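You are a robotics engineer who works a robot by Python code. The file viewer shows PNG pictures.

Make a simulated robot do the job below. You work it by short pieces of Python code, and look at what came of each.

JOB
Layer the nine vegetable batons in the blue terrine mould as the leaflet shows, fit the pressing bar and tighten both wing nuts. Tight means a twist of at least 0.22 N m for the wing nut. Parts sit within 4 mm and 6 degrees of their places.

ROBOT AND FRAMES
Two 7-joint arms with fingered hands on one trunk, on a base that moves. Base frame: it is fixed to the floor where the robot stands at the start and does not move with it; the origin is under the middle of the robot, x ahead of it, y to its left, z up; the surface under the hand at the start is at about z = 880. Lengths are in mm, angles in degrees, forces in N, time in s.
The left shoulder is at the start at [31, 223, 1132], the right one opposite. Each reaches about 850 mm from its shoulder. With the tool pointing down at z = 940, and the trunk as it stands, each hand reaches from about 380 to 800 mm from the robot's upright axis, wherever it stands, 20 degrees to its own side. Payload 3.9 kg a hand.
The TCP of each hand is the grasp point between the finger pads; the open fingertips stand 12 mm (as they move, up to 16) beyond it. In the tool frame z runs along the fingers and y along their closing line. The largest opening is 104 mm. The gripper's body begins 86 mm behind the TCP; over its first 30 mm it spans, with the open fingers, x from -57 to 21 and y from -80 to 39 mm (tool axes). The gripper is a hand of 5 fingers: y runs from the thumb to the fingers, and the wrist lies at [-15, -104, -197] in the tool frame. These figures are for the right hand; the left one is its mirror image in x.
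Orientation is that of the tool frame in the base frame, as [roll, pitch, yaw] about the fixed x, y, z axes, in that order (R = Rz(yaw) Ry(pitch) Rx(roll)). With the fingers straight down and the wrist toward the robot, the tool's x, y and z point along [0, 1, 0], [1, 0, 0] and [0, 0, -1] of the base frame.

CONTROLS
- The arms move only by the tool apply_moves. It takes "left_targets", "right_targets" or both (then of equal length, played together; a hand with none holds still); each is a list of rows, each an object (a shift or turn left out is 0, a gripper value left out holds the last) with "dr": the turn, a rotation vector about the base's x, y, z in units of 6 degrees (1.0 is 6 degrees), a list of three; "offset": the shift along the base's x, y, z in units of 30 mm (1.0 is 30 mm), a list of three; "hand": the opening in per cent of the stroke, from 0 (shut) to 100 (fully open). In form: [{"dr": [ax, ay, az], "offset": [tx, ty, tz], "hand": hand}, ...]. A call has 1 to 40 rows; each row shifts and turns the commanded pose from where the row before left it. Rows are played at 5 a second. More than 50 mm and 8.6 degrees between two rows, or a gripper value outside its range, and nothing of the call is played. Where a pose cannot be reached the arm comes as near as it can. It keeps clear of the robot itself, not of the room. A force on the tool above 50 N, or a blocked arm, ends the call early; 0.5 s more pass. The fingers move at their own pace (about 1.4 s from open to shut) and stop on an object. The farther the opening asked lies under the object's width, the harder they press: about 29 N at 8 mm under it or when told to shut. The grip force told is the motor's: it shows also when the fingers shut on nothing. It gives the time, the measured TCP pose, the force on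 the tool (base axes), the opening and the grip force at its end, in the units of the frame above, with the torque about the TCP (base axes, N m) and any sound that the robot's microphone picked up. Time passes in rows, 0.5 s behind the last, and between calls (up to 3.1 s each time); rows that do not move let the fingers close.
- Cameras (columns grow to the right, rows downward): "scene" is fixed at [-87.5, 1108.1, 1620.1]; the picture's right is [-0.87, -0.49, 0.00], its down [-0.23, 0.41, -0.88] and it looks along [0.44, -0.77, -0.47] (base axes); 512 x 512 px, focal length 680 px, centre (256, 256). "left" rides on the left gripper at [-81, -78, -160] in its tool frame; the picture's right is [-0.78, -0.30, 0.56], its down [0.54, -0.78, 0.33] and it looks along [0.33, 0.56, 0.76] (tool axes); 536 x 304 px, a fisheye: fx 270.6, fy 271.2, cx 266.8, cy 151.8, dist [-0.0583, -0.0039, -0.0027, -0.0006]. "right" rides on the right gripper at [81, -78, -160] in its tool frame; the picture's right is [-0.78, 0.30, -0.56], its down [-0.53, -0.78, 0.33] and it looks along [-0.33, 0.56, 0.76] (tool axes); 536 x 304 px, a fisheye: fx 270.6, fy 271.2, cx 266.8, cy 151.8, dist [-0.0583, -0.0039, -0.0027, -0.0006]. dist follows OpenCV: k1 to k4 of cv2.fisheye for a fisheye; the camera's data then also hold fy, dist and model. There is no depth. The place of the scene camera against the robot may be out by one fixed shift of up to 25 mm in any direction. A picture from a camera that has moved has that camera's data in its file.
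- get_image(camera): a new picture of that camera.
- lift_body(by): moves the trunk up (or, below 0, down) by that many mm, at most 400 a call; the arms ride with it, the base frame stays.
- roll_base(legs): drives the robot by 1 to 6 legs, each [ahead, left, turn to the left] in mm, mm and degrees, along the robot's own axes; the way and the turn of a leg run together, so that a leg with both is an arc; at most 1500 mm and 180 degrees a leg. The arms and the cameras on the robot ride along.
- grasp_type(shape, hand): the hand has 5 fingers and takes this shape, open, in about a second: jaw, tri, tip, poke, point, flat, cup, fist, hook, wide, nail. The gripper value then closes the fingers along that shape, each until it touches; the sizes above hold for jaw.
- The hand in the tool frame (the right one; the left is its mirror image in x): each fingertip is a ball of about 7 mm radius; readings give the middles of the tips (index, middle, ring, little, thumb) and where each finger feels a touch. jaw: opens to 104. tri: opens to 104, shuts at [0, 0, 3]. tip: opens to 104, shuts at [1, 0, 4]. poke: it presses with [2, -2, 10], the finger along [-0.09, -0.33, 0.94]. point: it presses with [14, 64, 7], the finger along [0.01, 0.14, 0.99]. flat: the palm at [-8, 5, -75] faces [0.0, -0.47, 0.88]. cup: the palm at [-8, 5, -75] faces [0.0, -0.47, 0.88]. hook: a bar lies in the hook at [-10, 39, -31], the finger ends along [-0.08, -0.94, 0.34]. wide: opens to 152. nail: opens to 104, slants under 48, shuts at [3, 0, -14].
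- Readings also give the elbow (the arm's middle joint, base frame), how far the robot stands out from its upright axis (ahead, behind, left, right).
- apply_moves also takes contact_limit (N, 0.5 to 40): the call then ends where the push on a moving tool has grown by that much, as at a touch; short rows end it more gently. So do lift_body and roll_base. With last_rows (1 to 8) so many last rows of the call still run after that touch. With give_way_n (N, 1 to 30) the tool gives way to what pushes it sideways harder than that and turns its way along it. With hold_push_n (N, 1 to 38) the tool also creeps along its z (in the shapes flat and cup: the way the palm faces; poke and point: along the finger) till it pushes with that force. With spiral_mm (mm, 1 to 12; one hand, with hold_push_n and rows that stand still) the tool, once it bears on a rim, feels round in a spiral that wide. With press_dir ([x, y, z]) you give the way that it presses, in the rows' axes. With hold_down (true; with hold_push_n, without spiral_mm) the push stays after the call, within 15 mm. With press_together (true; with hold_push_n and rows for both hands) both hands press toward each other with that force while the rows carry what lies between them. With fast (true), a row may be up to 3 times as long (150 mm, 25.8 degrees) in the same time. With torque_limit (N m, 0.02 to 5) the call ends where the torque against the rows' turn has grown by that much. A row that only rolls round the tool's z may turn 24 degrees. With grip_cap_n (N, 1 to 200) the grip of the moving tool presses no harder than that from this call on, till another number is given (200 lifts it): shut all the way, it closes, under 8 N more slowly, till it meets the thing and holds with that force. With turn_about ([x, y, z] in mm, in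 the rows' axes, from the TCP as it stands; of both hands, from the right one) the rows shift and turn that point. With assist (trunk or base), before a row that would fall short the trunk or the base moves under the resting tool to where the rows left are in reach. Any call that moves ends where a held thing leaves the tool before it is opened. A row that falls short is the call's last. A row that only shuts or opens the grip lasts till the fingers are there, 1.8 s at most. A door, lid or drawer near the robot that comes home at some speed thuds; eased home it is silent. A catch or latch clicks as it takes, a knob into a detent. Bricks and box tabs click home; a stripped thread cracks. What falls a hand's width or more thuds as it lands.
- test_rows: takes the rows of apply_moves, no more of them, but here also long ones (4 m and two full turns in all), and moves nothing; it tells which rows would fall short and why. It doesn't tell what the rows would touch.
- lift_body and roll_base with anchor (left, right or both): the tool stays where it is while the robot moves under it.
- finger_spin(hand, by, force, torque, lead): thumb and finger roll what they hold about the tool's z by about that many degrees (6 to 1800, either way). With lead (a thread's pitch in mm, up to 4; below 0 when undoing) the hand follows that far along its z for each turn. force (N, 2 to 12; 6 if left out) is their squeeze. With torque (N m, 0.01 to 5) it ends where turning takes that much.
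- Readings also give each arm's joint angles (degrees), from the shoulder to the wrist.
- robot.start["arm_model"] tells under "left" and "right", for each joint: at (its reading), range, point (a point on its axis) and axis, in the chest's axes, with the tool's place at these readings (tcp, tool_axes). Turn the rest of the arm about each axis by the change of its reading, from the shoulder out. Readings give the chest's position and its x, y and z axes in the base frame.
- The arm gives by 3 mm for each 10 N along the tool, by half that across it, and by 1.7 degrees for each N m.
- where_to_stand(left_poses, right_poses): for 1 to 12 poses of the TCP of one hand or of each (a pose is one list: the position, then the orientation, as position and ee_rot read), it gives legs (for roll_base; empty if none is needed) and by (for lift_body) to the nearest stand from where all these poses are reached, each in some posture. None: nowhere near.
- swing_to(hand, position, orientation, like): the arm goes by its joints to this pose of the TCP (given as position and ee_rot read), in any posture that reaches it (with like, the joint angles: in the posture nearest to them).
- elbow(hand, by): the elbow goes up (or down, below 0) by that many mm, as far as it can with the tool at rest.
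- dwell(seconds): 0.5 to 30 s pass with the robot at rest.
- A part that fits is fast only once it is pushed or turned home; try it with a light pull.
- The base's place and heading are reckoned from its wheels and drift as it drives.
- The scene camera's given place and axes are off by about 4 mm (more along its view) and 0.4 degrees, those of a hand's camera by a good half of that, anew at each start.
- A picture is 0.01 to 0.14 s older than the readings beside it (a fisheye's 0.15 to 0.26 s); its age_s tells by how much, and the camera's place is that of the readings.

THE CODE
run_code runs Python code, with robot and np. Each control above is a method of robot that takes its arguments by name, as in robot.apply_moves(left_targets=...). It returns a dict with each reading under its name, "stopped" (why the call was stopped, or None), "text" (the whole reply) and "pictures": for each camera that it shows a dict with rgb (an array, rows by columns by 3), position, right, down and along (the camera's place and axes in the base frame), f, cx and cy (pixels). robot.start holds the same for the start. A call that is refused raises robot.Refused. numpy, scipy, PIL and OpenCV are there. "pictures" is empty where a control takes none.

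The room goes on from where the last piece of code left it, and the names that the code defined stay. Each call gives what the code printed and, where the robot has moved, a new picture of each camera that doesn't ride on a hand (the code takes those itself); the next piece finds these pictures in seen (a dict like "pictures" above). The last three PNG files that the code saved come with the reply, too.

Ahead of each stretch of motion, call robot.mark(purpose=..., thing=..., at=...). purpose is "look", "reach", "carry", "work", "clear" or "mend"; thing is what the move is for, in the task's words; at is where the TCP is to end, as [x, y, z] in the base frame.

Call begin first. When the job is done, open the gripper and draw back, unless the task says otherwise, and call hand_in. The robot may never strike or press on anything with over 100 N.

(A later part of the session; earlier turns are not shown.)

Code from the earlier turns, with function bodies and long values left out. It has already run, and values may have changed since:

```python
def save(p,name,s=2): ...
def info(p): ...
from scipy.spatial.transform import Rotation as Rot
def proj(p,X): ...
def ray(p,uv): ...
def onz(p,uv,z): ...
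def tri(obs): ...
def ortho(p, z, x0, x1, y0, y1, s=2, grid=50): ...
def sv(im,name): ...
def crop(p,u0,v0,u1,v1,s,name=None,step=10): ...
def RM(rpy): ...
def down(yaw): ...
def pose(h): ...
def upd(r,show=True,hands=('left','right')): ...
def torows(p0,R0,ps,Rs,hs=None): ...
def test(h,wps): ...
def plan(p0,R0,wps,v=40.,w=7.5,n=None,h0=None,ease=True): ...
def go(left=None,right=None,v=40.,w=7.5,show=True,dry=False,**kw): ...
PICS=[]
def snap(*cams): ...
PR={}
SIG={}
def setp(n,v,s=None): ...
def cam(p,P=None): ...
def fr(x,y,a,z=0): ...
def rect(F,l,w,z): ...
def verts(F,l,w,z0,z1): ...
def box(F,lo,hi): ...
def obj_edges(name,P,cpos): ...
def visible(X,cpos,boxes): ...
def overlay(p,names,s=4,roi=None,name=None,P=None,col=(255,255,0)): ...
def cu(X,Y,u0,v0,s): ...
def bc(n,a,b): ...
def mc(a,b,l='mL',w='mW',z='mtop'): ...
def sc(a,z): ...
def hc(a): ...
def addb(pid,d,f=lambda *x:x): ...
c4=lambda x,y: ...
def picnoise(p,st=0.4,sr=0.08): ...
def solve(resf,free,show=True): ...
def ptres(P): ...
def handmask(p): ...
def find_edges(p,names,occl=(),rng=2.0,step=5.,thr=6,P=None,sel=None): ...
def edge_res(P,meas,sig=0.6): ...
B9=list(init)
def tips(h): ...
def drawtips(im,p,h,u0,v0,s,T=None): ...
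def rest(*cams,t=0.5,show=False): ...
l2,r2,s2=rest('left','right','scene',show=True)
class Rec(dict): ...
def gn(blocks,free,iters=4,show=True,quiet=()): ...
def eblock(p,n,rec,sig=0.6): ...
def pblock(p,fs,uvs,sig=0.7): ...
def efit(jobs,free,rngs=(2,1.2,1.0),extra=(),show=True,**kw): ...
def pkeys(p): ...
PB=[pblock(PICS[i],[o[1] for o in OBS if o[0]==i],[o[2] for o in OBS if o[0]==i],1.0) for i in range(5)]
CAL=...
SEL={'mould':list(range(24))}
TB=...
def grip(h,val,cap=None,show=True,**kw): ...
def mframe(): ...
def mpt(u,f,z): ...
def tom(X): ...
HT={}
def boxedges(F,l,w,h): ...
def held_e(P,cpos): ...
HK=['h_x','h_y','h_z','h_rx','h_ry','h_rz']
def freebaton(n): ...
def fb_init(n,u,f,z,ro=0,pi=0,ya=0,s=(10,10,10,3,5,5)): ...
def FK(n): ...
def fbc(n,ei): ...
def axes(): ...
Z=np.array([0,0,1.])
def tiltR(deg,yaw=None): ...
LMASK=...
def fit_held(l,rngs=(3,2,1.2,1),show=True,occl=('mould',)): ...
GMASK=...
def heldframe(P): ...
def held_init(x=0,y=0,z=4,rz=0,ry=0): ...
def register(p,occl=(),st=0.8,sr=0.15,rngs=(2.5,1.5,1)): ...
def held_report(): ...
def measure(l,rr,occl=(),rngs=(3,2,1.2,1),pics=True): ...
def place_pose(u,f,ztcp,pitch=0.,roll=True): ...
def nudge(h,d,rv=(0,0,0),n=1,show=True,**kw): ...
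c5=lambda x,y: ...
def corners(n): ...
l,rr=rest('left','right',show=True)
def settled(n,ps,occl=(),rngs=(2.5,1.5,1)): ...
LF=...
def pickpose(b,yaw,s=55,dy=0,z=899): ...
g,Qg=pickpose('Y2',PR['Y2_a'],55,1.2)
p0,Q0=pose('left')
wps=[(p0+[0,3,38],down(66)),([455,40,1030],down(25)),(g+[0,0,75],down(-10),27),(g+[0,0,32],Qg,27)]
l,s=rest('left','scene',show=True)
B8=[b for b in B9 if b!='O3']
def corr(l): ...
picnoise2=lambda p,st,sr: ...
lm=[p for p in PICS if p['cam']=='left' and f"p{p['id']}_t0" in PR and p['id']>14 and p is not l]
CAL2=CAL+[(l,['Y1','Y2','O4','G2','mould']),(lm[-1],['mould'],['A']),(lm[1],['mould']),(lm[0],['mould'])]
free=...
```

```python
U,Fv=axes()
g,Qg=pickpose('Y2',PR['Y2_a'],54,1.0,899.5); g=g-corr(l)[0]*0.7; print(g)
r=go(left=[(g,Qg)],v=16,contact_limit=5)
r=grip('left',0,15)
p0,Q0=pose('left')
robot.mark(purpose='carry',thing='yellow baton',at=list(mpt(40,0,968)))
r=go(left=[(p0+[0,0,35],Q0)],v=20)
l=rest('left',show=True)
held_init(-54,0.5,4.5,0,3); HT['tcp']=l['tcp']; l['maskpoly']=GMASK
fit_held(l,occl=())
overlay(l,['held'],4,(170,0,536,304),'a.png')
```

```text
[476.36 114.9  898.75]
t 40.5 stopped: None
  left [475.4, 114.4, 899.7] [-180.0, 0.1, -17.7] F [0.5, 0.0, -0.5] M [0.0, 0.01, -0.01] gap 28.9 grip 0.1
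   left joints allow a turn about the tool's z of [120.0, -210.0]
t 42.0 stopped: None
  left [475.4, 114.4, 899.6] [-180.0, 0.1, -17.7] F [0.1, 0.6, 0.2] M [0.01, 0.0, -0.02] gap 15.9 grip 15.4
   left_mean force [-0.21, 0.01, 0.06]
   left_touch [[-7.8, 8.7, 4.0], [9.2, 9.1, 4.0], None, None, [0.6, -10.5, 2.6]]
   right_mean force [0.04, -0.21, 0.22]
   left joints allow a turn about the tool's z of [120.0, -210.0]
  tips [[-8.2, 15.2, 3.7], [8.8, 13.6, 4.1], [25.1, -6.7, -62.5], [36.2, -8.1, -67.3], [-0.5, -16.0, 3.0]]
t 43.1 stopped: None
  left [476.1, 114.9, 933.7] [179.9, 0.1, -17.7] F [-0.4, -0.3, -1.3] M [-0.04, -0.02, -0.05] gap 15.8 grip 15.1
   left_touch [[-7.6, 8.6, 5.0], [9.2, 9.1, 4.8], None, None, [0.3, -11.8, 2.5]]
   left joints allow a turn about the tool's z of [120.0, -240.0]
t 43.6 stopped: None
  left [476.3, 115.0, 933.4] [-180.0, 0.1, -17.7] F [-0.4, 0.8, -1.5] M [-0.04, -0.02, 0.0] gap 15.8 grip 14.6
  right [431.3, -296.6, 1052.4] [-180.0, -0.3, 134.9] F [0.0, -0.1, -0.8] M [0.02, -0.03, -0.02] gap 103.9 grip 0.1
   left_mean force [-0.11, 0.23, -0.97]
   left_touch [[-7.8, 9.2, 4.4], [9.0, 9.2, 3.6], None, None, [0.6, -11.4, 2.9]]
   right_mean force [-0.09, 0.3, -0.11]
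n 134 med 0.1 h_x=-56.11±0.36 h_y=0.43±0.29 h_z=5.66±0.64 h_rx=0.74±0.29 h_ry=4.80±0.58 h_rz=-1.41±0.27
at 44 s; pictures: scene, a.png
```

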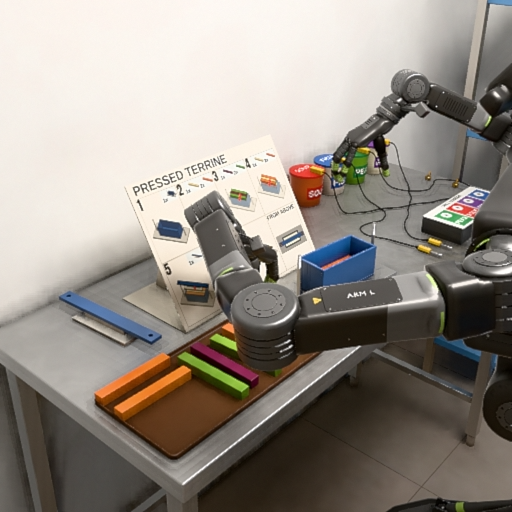

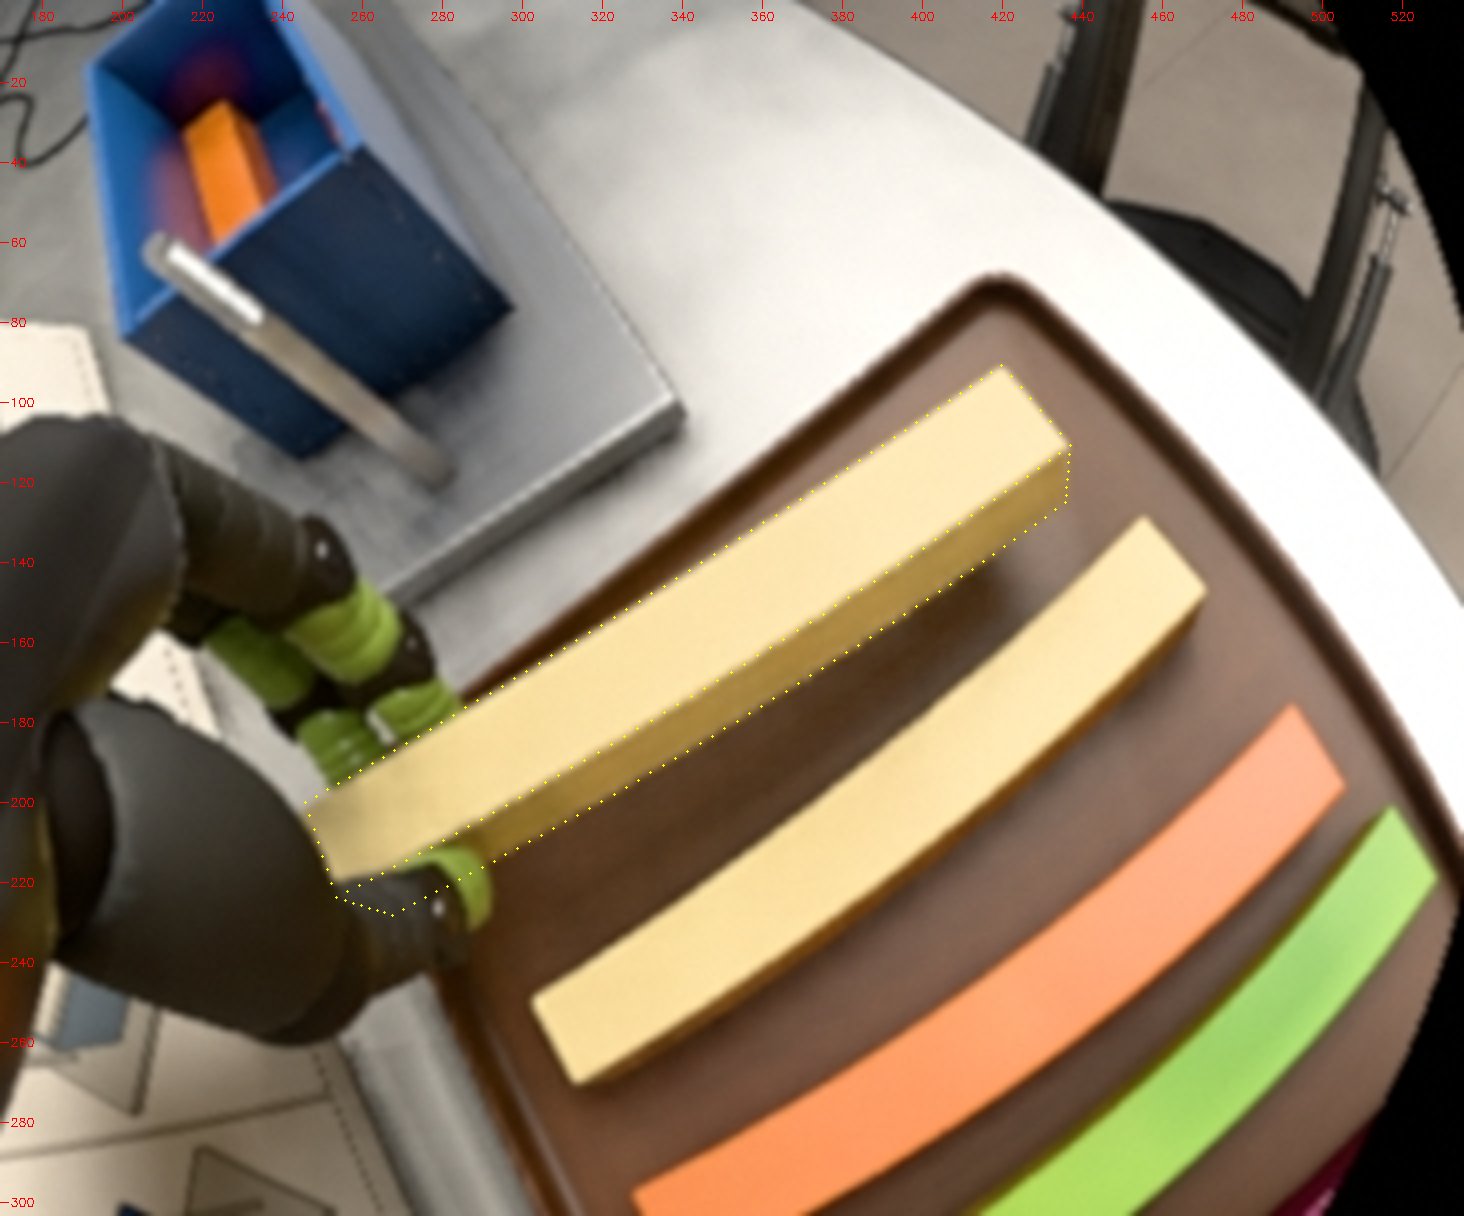

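```python
def tilt_target(ucorner,f_foot,f_up,zfoot,pitch,use_corr=True):
    th=np.radians(pitch); yaw=np.degrees(np.arcsin((f_foot-f_up)/(150*np.cos(th))))
    Md=Rot.from_euler('z',yaw,degrees=True)*tiltR(pitch)
    cd=mpt(ucorner+75*np.cos(th)+10*np.sin(th),(f_foot+f_up)/2,zfoot+75*np.sin(th)+10*np.cos(th))
    Qh=Rot.from_rotvec(np.radians([PR['h_rx'],PR['h_ry'],PR['h_rz']]))
    Q=Md*Qh.inv(); p=cd-Q.apply(Qh.apply([PR['h_x'],0,0])+[0,PR['h_y'],PR['h_z']])
    if use_corr:
        p=p-(HT['tcp'][0]-HT['read'][0]); Q=(HT['tcp'][1]*HT['read'][1].inv()).inv()*Q
    return p,Q
def held_corners():
    c=tom(np.array([e[0] for e in held_e(PR,None)[0][:8]]))
    top=c[:4]; bot=c[4:]
    print('  foot: top corner u %.1f, bottom edge u %.1f z %.1f, f %.1f | upper: bottom edge u %.1f z %.1f f %.1f'%(top[1:3,0].mean(),bot[1:3,0].mean(),bot[1:3,2].mean(),bot[1:3,1].mean(),bot[[0,3],0].mean(),bot[[0,3],2].mean(),bot[[0,3],1].mean()))
pa,Qa=tilt_target(-68,-2,-1,926,28,False); print(tom(pa),Qa.as_euler('xyz',degrees=True))
p0,Q0=pose('left')
wps=[(p0+[-3,-3,55],Q0),([455,65,1040],down(15)),(mpt(62,3,1040),tiltR(6,58)),(pa+[0,0,18],tiltR(17,70)),(pa,Qa)]
go(left=wps,dry=True,w=7)
r=go(left=wps,w=7)
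l,rr=rest('left','right',show=True)
measure(l,rr,['A']); held_corners()
```

```text
[  50.24   -1.64 1001.59] [179.93 -23.2   69.06]
17 every row is in reach
left fingertips at the last pose, as now bent (base frame): [[420.0, -40.0, 995.0], [426.0, -25.0, 1001.0], [404.0, -29.0, 1071.0], [406.0, -21.0, 1080.0], [395.0, -23.0, 999.0]]
t 47.3 stopped: None
  left [409.6, -28.7, 1001.9] [179.9, -23.3, 69.2] F [-0.1, 0.5, -0.7] M [-0.01, 0.0, 0.0] gap 15.8 grip 14.2
   left_touch [[-8.2, 8.6, 4.0], [9.5, 9.2, 2.8], None, None, [0.2, -11.2, 2.8]]
   left joints allow a turn about the tool's z of [180.0, -80.0]
t 47.8 stopped: None
  left [409.5, -28.8, 1002.1] [179.9, -23.3, 69.1] F [-0.5, -0.3, 0.0] M [0.05, -0.01, -0.03] gap 15.8 grip 14.8
  right [431.3, -296.8, 1052.3] [-180.0, -0.3, 134.9] F [-0.6, 0.3, -1.2] M [-0.02, 0.0, 0.0] gap 103.9 grip 0.1
   left_mean force [-0.04, 0.12, -0.69]
   left_touch [[-7.6, 9.1, 3.9], [9.2, 9.0, 3.3], None, None, [-0.3, -11.2, 2.7]]
   right_mean force [-0.01, 0.0, 0.1]
 reg left [ 0.34 -0.06  0.56  0.23 -0.18 -0.15]
 reg right [-0.22 -0.02 -0.15 -0.21  0.03 -0.06]
 tcp corr (u,f,z) [-0.04  1.08 -0.2 ]
n 251 med 0.316 h_x=-53.52±0.16 h_y=-0.41±0.16 h_z=4.58±0.42 h_rx=-0.12±0.27 h_ry=2.77±0.30 h_rz=-0.33±0.11
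 held centre(u,f,z) [  4.79  -1.63 974.17] ends [  72.14    0.14 1007.12] [-62.56  -3.4  941.23] roll(far side up) 0.7
  foot: top corner u -67.0, bottom edge u -58.2 z 932.2, f -3.2 | upper: bottom edge u 76.6 z 998.1 f 0.4
at 48 s; pictures: scene, a.png, b.png
```

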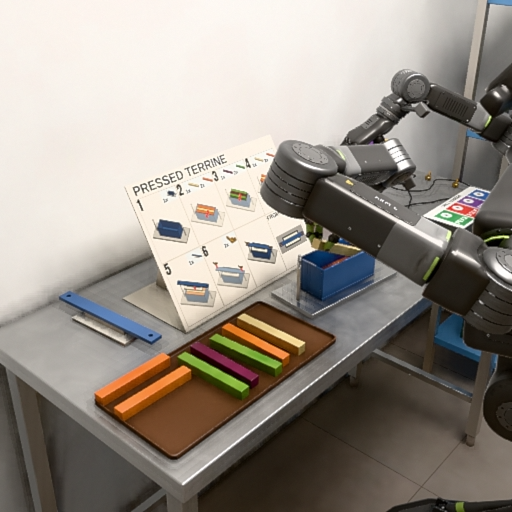

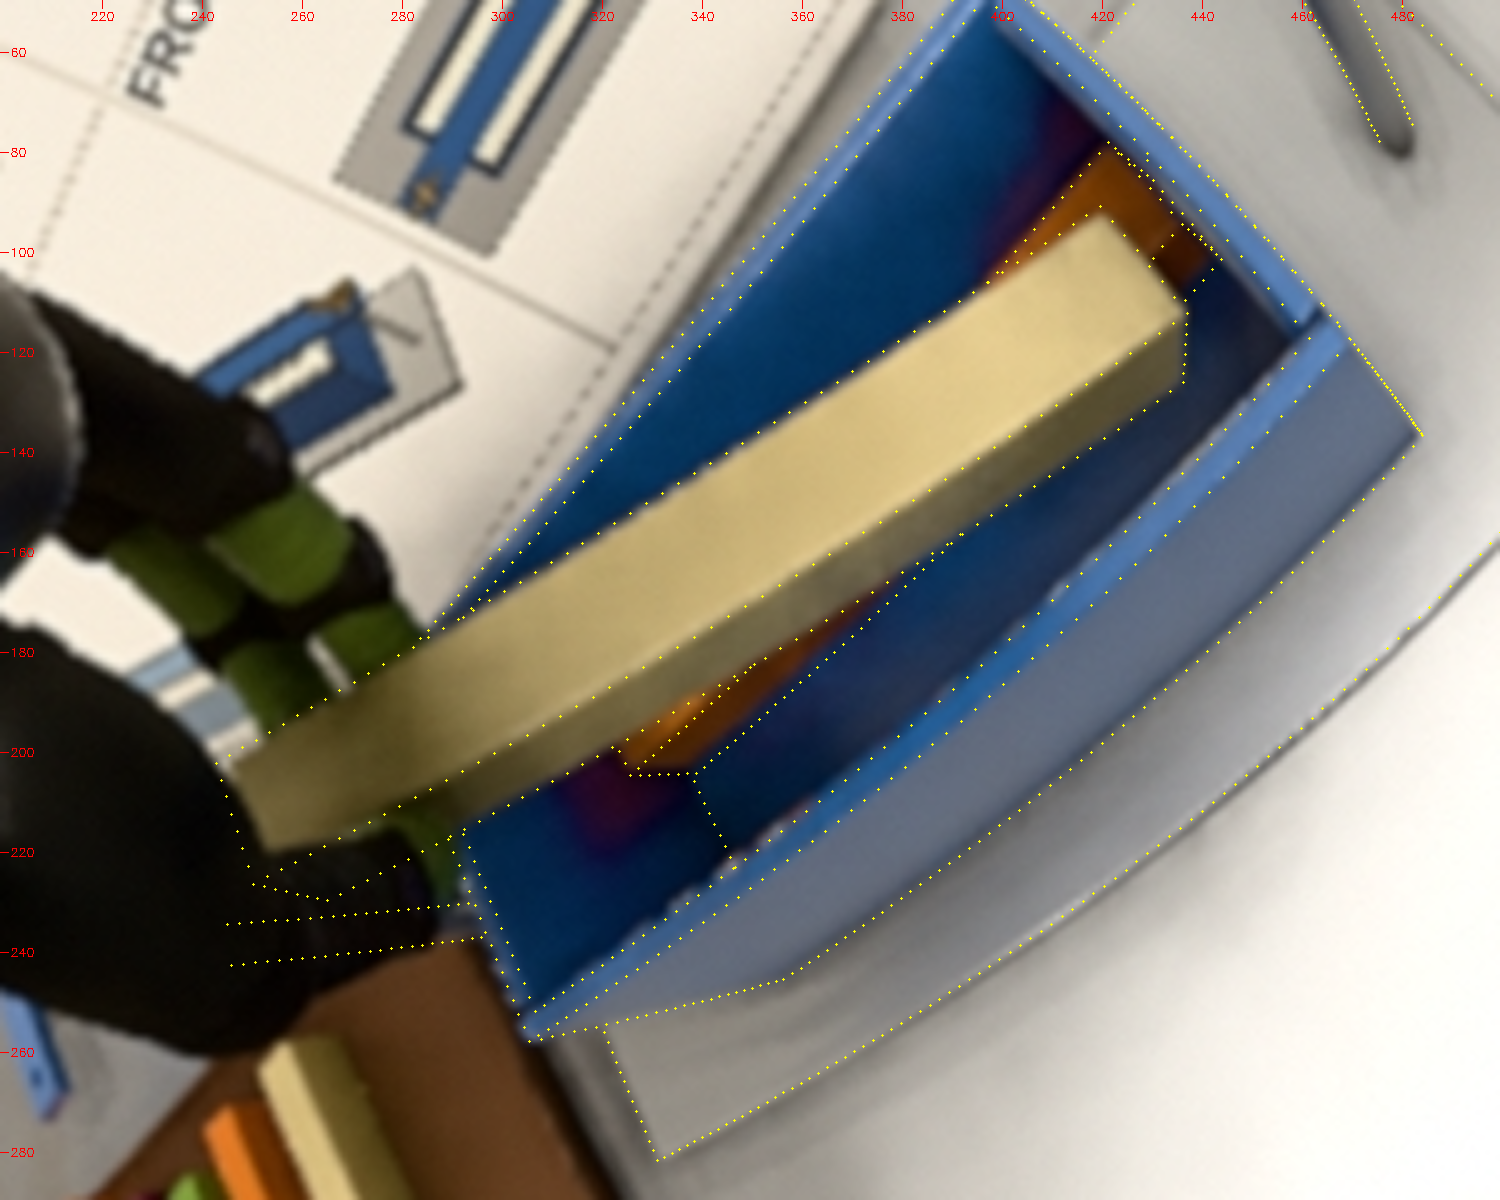

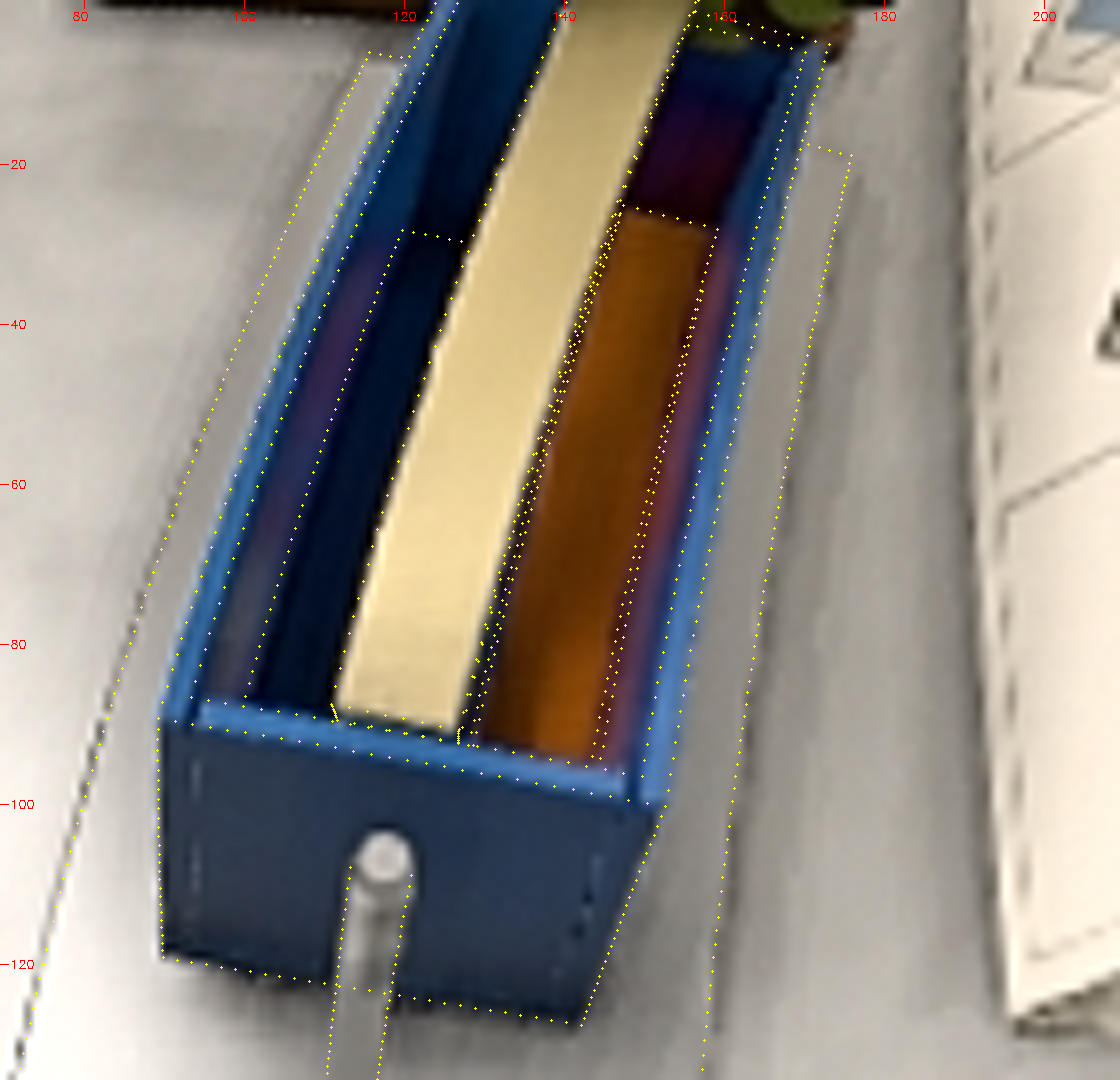

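```python
def fit2(l,rr,occl=(),rngs=(3,2,1.2,1)):
    for i,rg in enumerate(rngs):
        bl=[]
        for p,sel in((l,None),(rr,{'held':[0,1,2,3]})):
            for n,rec in find_edges(p,['held'],['mould']+list(occl),rng=rg,step=2.5,sel=sel).items(): bl.append(eblock(p,n,rec))
        gn(bl,HK,3,i==len(rngs)-1)
    return bl
def measure(l,rr,occl=(),rngs=(3,2,1.2,1),pics=True):
    HT['tcp']=l['tcp']; l['maskpoly']=GMASK
    register(l,['held']+list(occl)); register(rr,['held']+list(occl))
    d,rv=corr(l); p,Q=l['tcp']; HT['tcp']=(p+d,Rot.from_rotvec(rv,degrees=True)*Q); HT['read']=l['tcp']
    print(' tcp corr (u,f,z)',tom(HT['tcp'][0])-tom(p))
    fit2(l,rr,occl,rngs); held_report(); held_corners()
    if pics:
        overlay(l,['held','mould']+list(occl),5,(200,40,500,280),'a.png'); overlay(rr,['held','mould']+list(occl),8,(70,0,210,115),'b.png')
held_init(-55,0.3,5,-1,4.5)
measure(l,rr,['A'])
```

```text
reg left [ 0.34 -0.06  0.56  0.23 -0.18 -0.15]
 reg right [-0.22 -0.02 -0.15 -0.21  0.03 -0.06]
 tcp corr (u,f,z) [-0.04  1.08 -0.2 ]
n 245 med 0.198 h_x=-53.68±0.14 h_y=-0.12±0.17 h_z=5.08±0.42 h_rx=-0.91±0.25 h_ry=2.77±0.29 h_rz=-0.32±0.11
 held centre(u,f,z) [  4.83  -1.33 973.66] ends [  72.19    0.44 1006.6 ] [-62.52  -3.09 940.72] roll(far side up) 1.4
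  foot: top corner u -66.9, bottom edge u -58.1 z 931.7, f -2.7 | upper: bottom edge u 76.6 z 997.6 f 0.8
at 48 s; pictures: a.png, b.png
```

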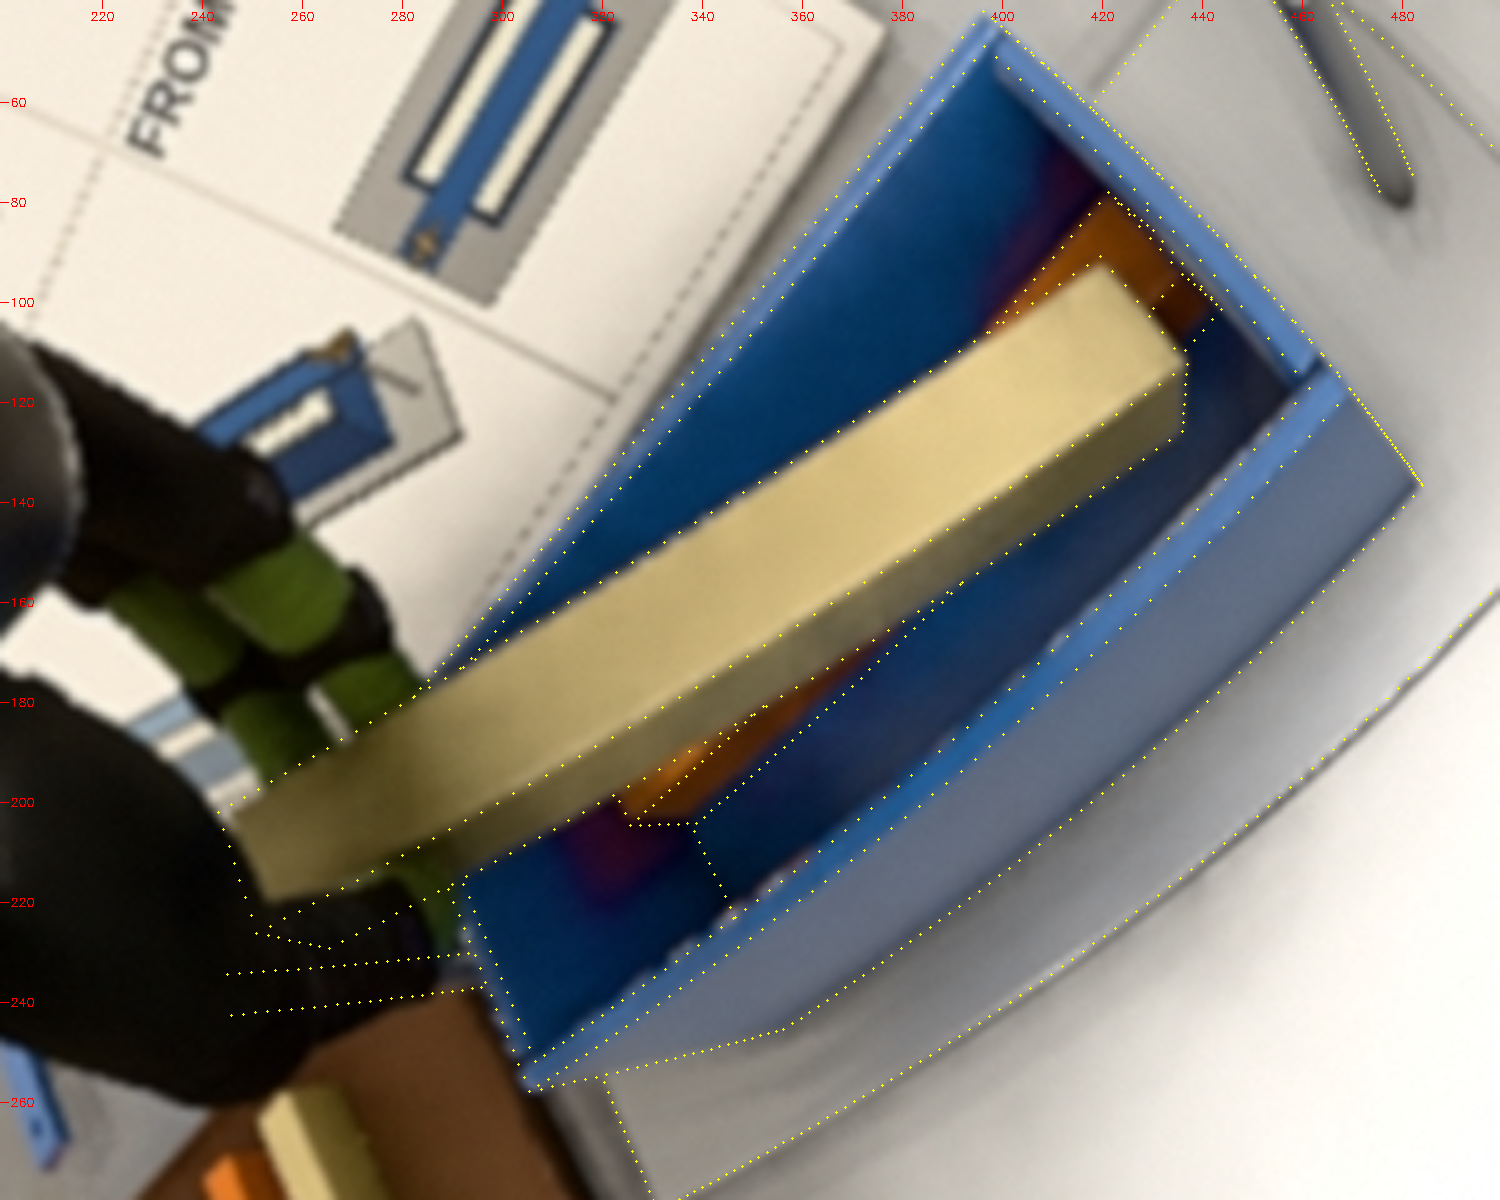

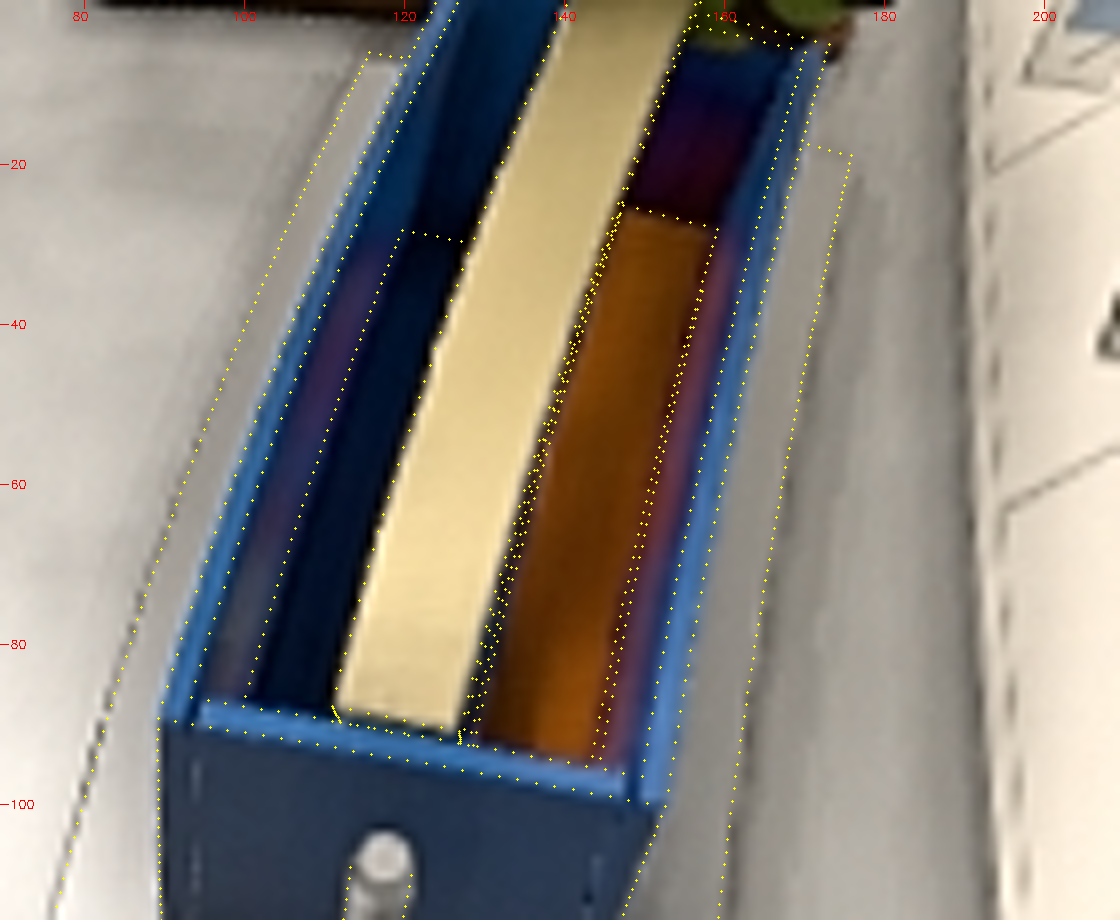

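```python
w1=tilt_target(-72,-2.8,-0.5,908,27.5); w2=tilt_target(-75,-1.5,0.3,900,28.3); w3=tilt_target(-77,1.5,0.5,899,28.5)
print(tom(w3[0]))
robot.mark(purpose='carry',thing='yellow baton',at=list(w3[0]))
r=go(left=[w1,w2,w3],v=8,contact_limit=3.5)
l,rr=rest('left','right',show=True)
measure(l,rr,['A'])
```

```text
[ 38.69  -0.22 973.96]
t 49.7 stopped: None
  left [405.8, -39.8, 974.8] [-178.6, -25.4, 71.2] F [0.6, 1.6, 0.4] M [0.06, -0.03, 0.01] gap 15.4 grip 15.1
   left_touch [[-8.9, 8.8, 3.0], [9.1, 9.1, 4.1], None, None, [0.1, -11.0, 3.3]]
   left joints allow a turn about the tool's z of [170.0, -60.0]
t 50.2 stopped: None
  left [405.7, -39.9, 974.8] [-178.6, -25.4, 71.1] F [1.3, 2.3, 0.8] M [0.06, -0.03, 0.01] gap 15.4 grip 14.9
  right [431.4, -296.6, 1052.3] [-180.0, -0.3, 134.9] F [-0.2, 0.3, -1.0] M [0.02, 0.02, 0.02] gap 103.9 grip 0.1
   left_mean force [0.73, 2.45, 0.78]
   left_touch [[-9.9, 9.2, 4.1], [10.1, 8.9, 3.3], None, None, [0.9, -11.1, 3.8]]
   right_mean force [0.03, 0.06, -0.01]
 reg left [-0.07  0.54 -0.13  0.36 -0.12 -0.1 ]
 reg right [-0.15  0.33 -0.24 -0.19  0.04 -0.04]
 tcp corr (u,f,z) [-0.15  0.71  0.32]
n 192 med 0.151 h_x=-55.05±2.00 h_y=0.52±0.15 h_z=4.59±0.43 h_rx=-1.00±0.26 h_ry=3.31±0.40 h_rz=1.27±0.14
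 held centre(u,f,z) [ -7.15  -1.26 944.59] ends [ 58.66   0.5  980.52] [-72.96  -3.02 908.66] roll(far side up) -0.6
  foot: top corner u -77.8, bottom edge u -68.1 z 899.8, f -3.0 | upper: bottom edge u 63.5 z 971.7 f 0.5
at 50 s; pictures: scene, a.png, b.png
```

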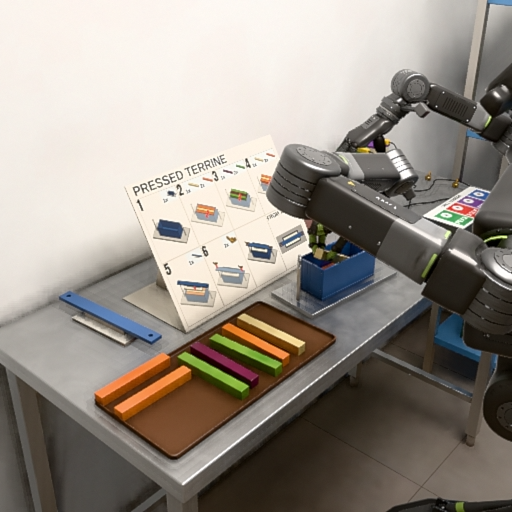

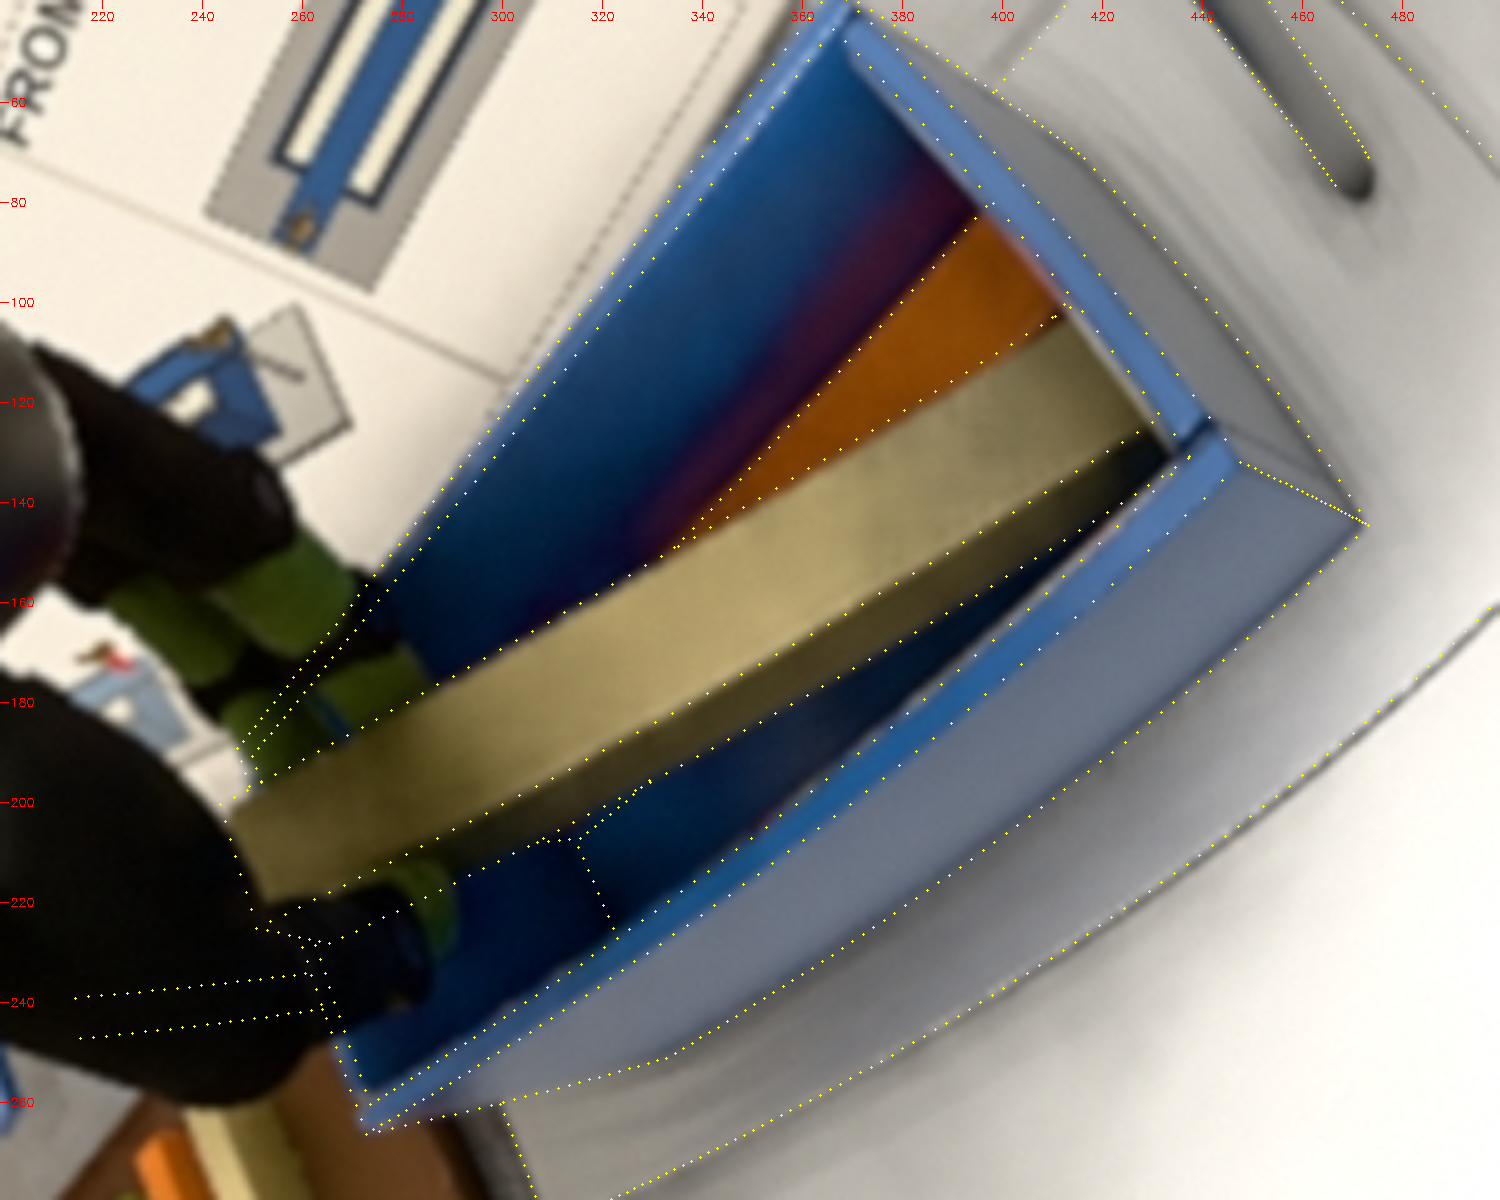

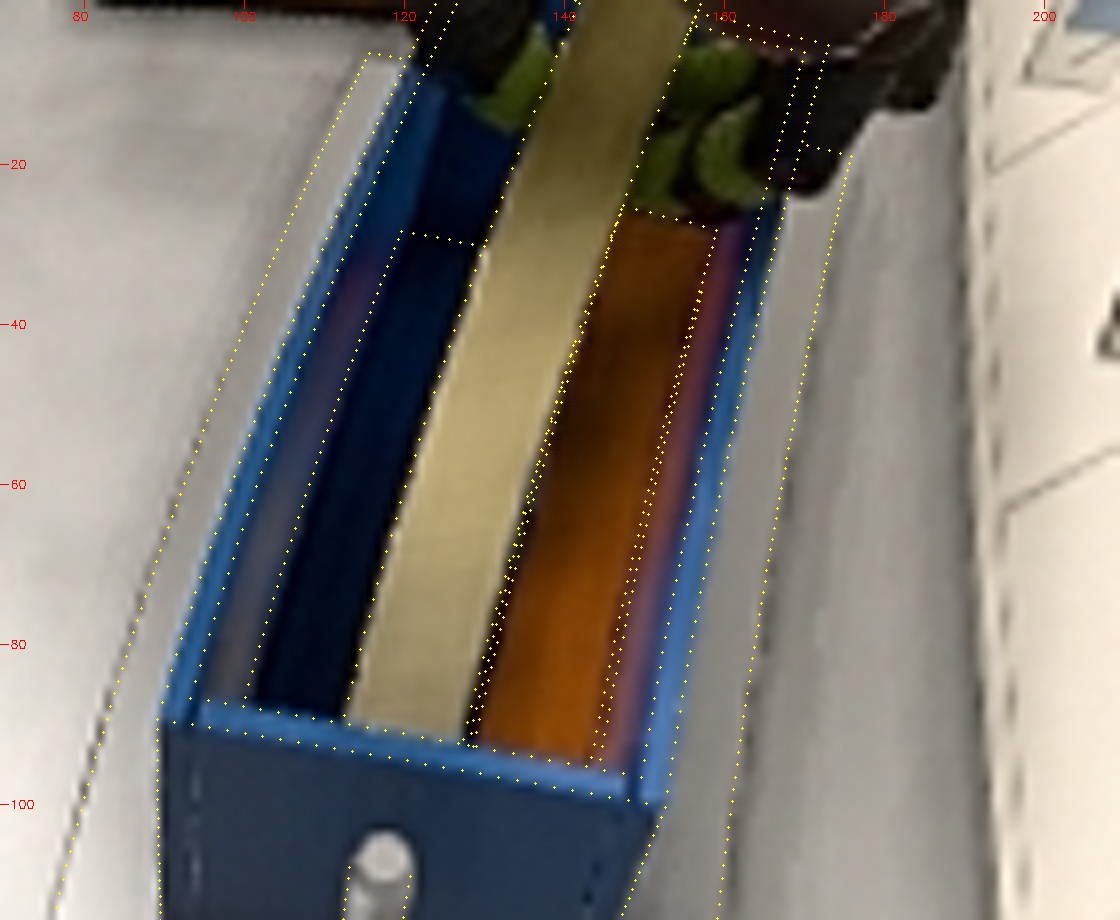

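```python
rows=[{'offset':list((1.8*U)/30),'dr':[0,0,0]},{'offset':[0,0,0],'dr':[0,0,1.4/6]}]
r=upd(robot.apply_moves(left_targets=rows),hands=('left',))
l,rr=rest('left','right',show=True)
SIG['h_x']=(-54,0.5)
measure(l,rr,['A'])
```

```text
t 50.9 stopped: None
  left [406.6, -40.0, 973.2] [-178.5, -25.6, 72.4] F [0.9, 2.7, 2.0] M [0.02, -0.04, -0.05] gap 15.3 grip 15.2
   left_touch [[-9.0, 9.0, 4.1], [9.0, 8.6, 3.6], None, None, [0.5, -11.1, 2.9]]
   left joints allow a turn about the tool's z of [170.0, -60.0]
t 51.4 stopped: None
  left [406.6, -40.1, 973.3] [-178.6, -25.6, 72.5] F [1.0, 1.7, 1.4] M [0.03, -0.01, -0.04] gap 15.3 grip 15.1
  right [431.3, -296.7, 1052.4] [-180.0, -0.3, 134.9] F [0.4, 0.8, -0.8] M [0.01, 0.01, 0.03] gap 103.9 grip 0.2
   left_mean force [0.2, 2.12, 0.32]
   left_touch [[-8.0, 8.1, 3.9], [8.8, 10.0, 4.5], None, None, [-0.5, -11.2, 3.0]]
   right_mean force [-0.05, -0.18, -0.37]
 reg left [-0.29  0.04  0.87  0.26 -0.1  -0.11]
 reg right [-0.14  0.44 -0.21 -0.21  0.04 -0.02]
 tcp corr (u,f,z) [ 0.45  1.37 -0.06]
n 199 med 0.192 h_x=-54.00±0.50 h_y=-1.03±0.15 h_z=4.36±0.44 h_rx=-1.27±0.26 h_ry=2.28±0.41 h_rz=2.58±0.14
 held centre(u,f,z) [ -6.04  -1.27 944.16] ends [ 60.3    0.49 979.12] [-72.37  -3.03 909.21] roll(far side up) -1.0
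  foot: top corner u -77.1, bottom edge u -67.7 z 900.3, f -3.1 | upper: bottom edge u 65.0 z 970.2 f 0.4
at 51 s; pictures: scene, a.png, b.png
```

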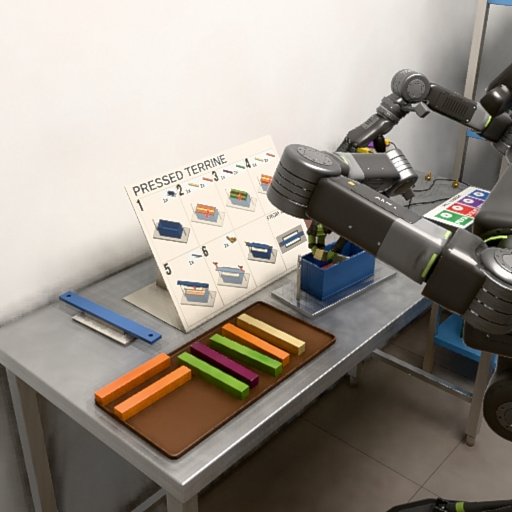

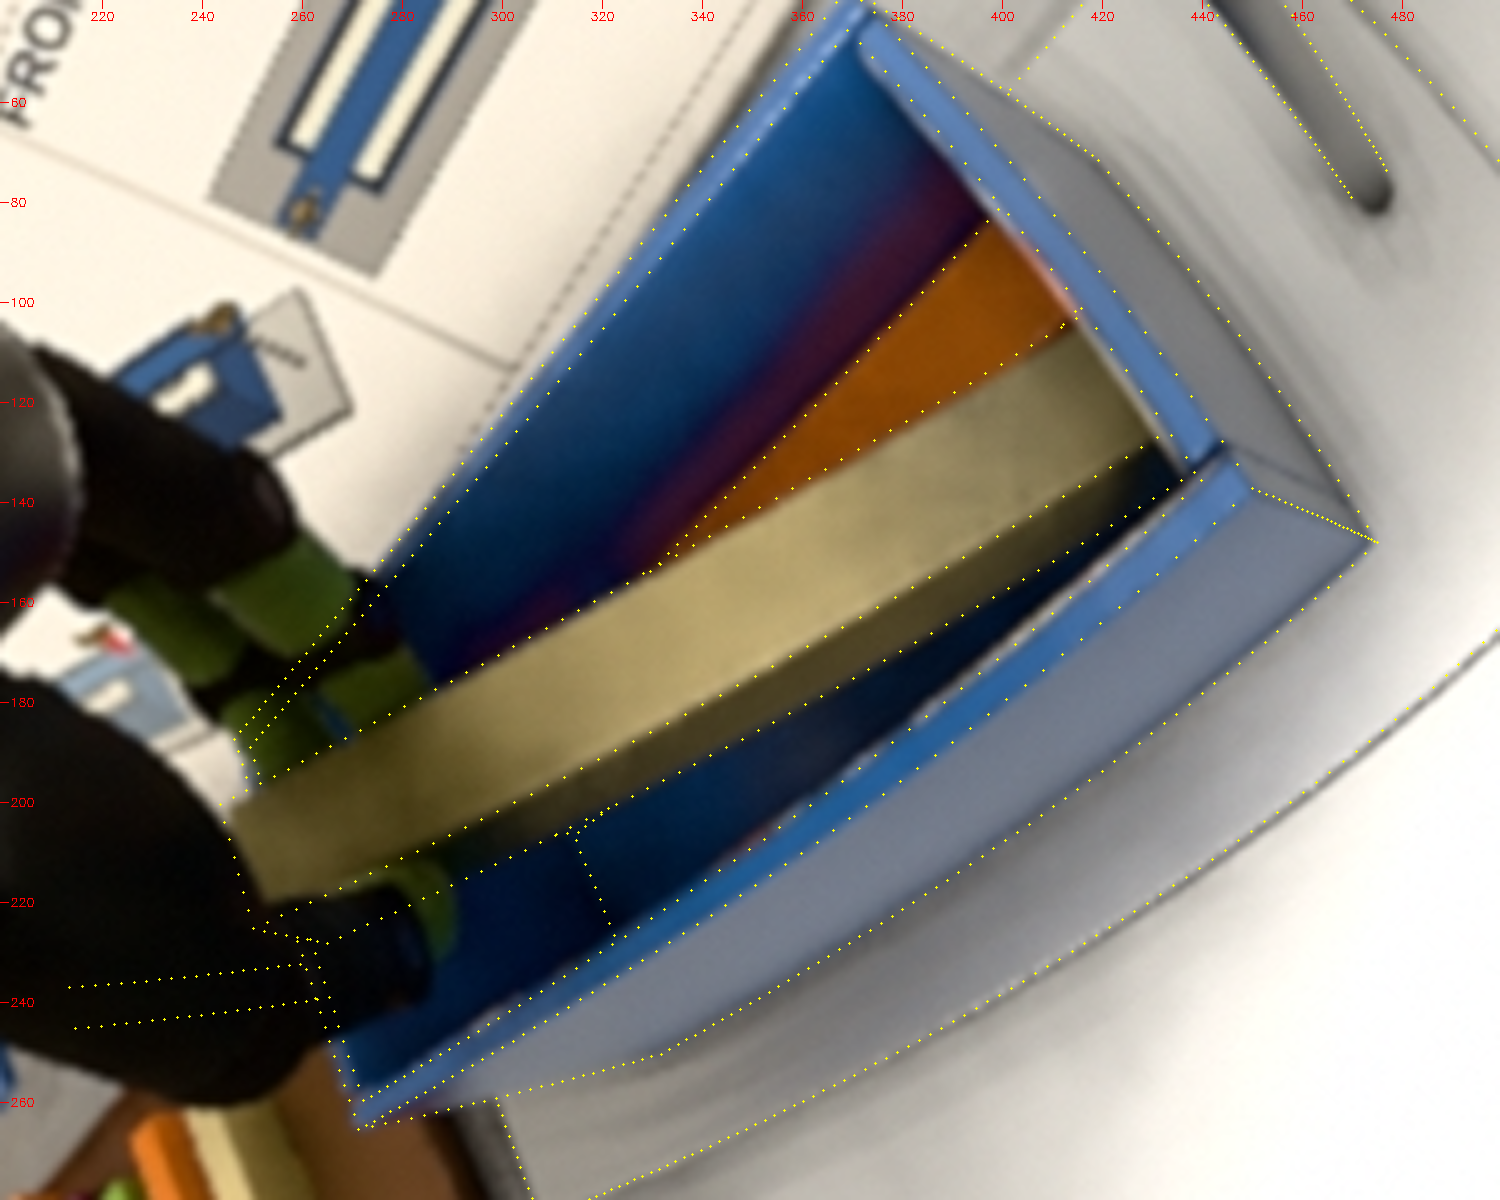

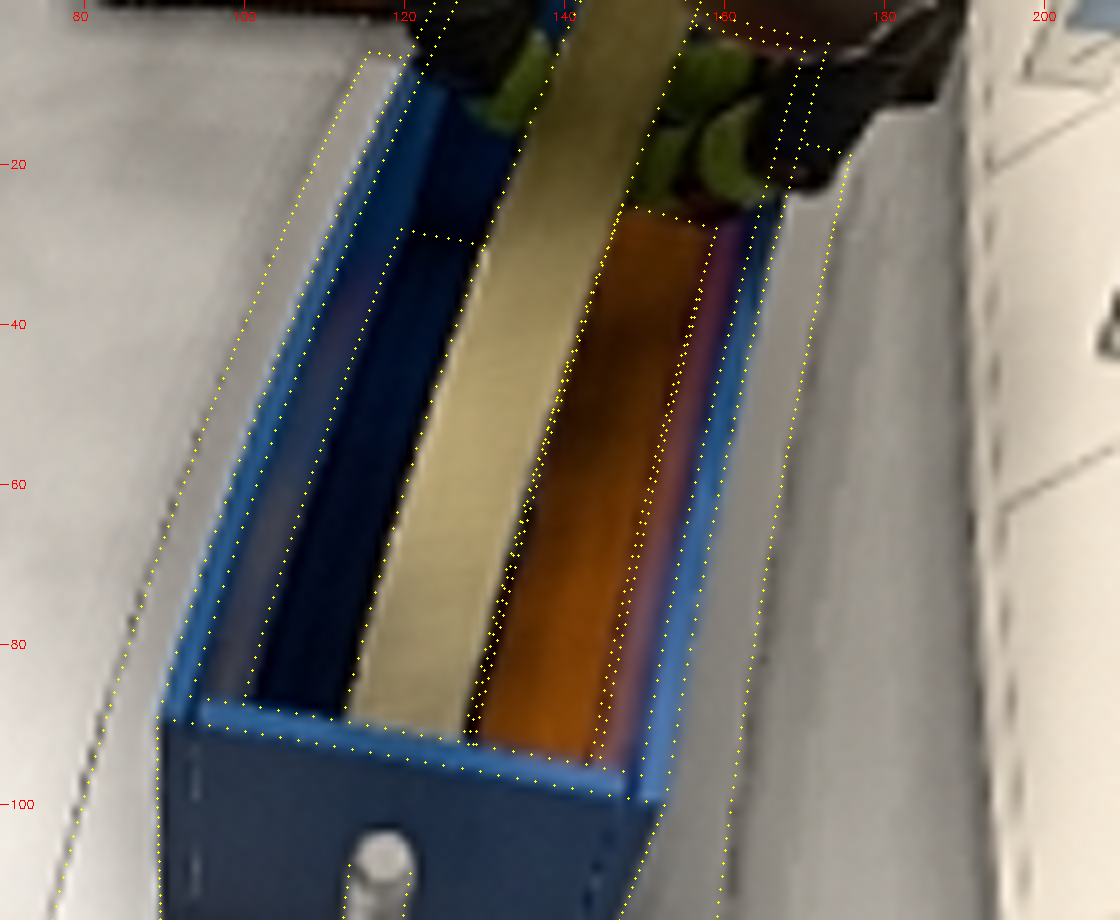

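```python
r=nudge('left',3.0*U+1.5*Z)
l,rr=rest('left','right',show=True)
measure(l,rr,['A'])
```

```text
t 52.0 stopped: None
  left [408.2, -36.6, 975.9] [-178.5, -25.6, 72.4] F [-1.1, 0.3, 0.2] M [-0.02, 0.03, -0.03] gap 15.1 grip 15.2
   left_touch [[-8.6, 9.0, 4.9], [9.2, 9.2, 4.5], None, None, [0.0, -10.5, 3.4]]
   left joints allow a turn about the tool's z of [170.0, -60.0]
t 52.5 stopped: None
  left [408.5, -36.4, 975.9] [-178.5, -25.6, 72.5] F [-0.7, 0.8, -0.5] M [0.01, -0.02, -0.02] gap 15.1 grip 14.8
  right [431.3, -296.9, 1052.3] [-180.0, -0.3, 134.9] F [-0.1, -0.3, -0.8] M [0.0, -0.01, 0.03] gap 103.9 grip 0.0
   left_mean force [0.03, 0.12, -0.47]
   left_touch [[-8.7, 9.2, 4.0], [9.1, 9.5, 3.3], None, None, [-0.7, -10.9, 3.1]]
   right_mean force [-0.2, -0.47, -0.51]
 reg left [-0.53  0.4   0.39  0.26 -0.07  0.04]
 reg right [-0.32  0.05 -0.15 -0.25  0.05 -0.08]
 tcp corr (u,f,z) [0.47 0.91 0.39]
n 202 med 0.148 h_x=-54.19±0.34 h_y=-0.62±0.16 h_z=4.82±0.44 h_rx=-3.44±0.35 h_ry=4.14±0.36 h_rz=0.82±0.13
 held centre(u,f,z) [ -0.97   0.82 945.07] ends [ 64.15   0.41 982.28] [-66.08   1.23 907.86] roll(far side up) 1.5
  foot: top corner u -71.1, bottom edge u -61.1 z 899.1, f 1.5 | upper: bottom edge u 69.1 z 973.6 f 0.7
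at 53 s; pictures: scene, a.png, b.png
```

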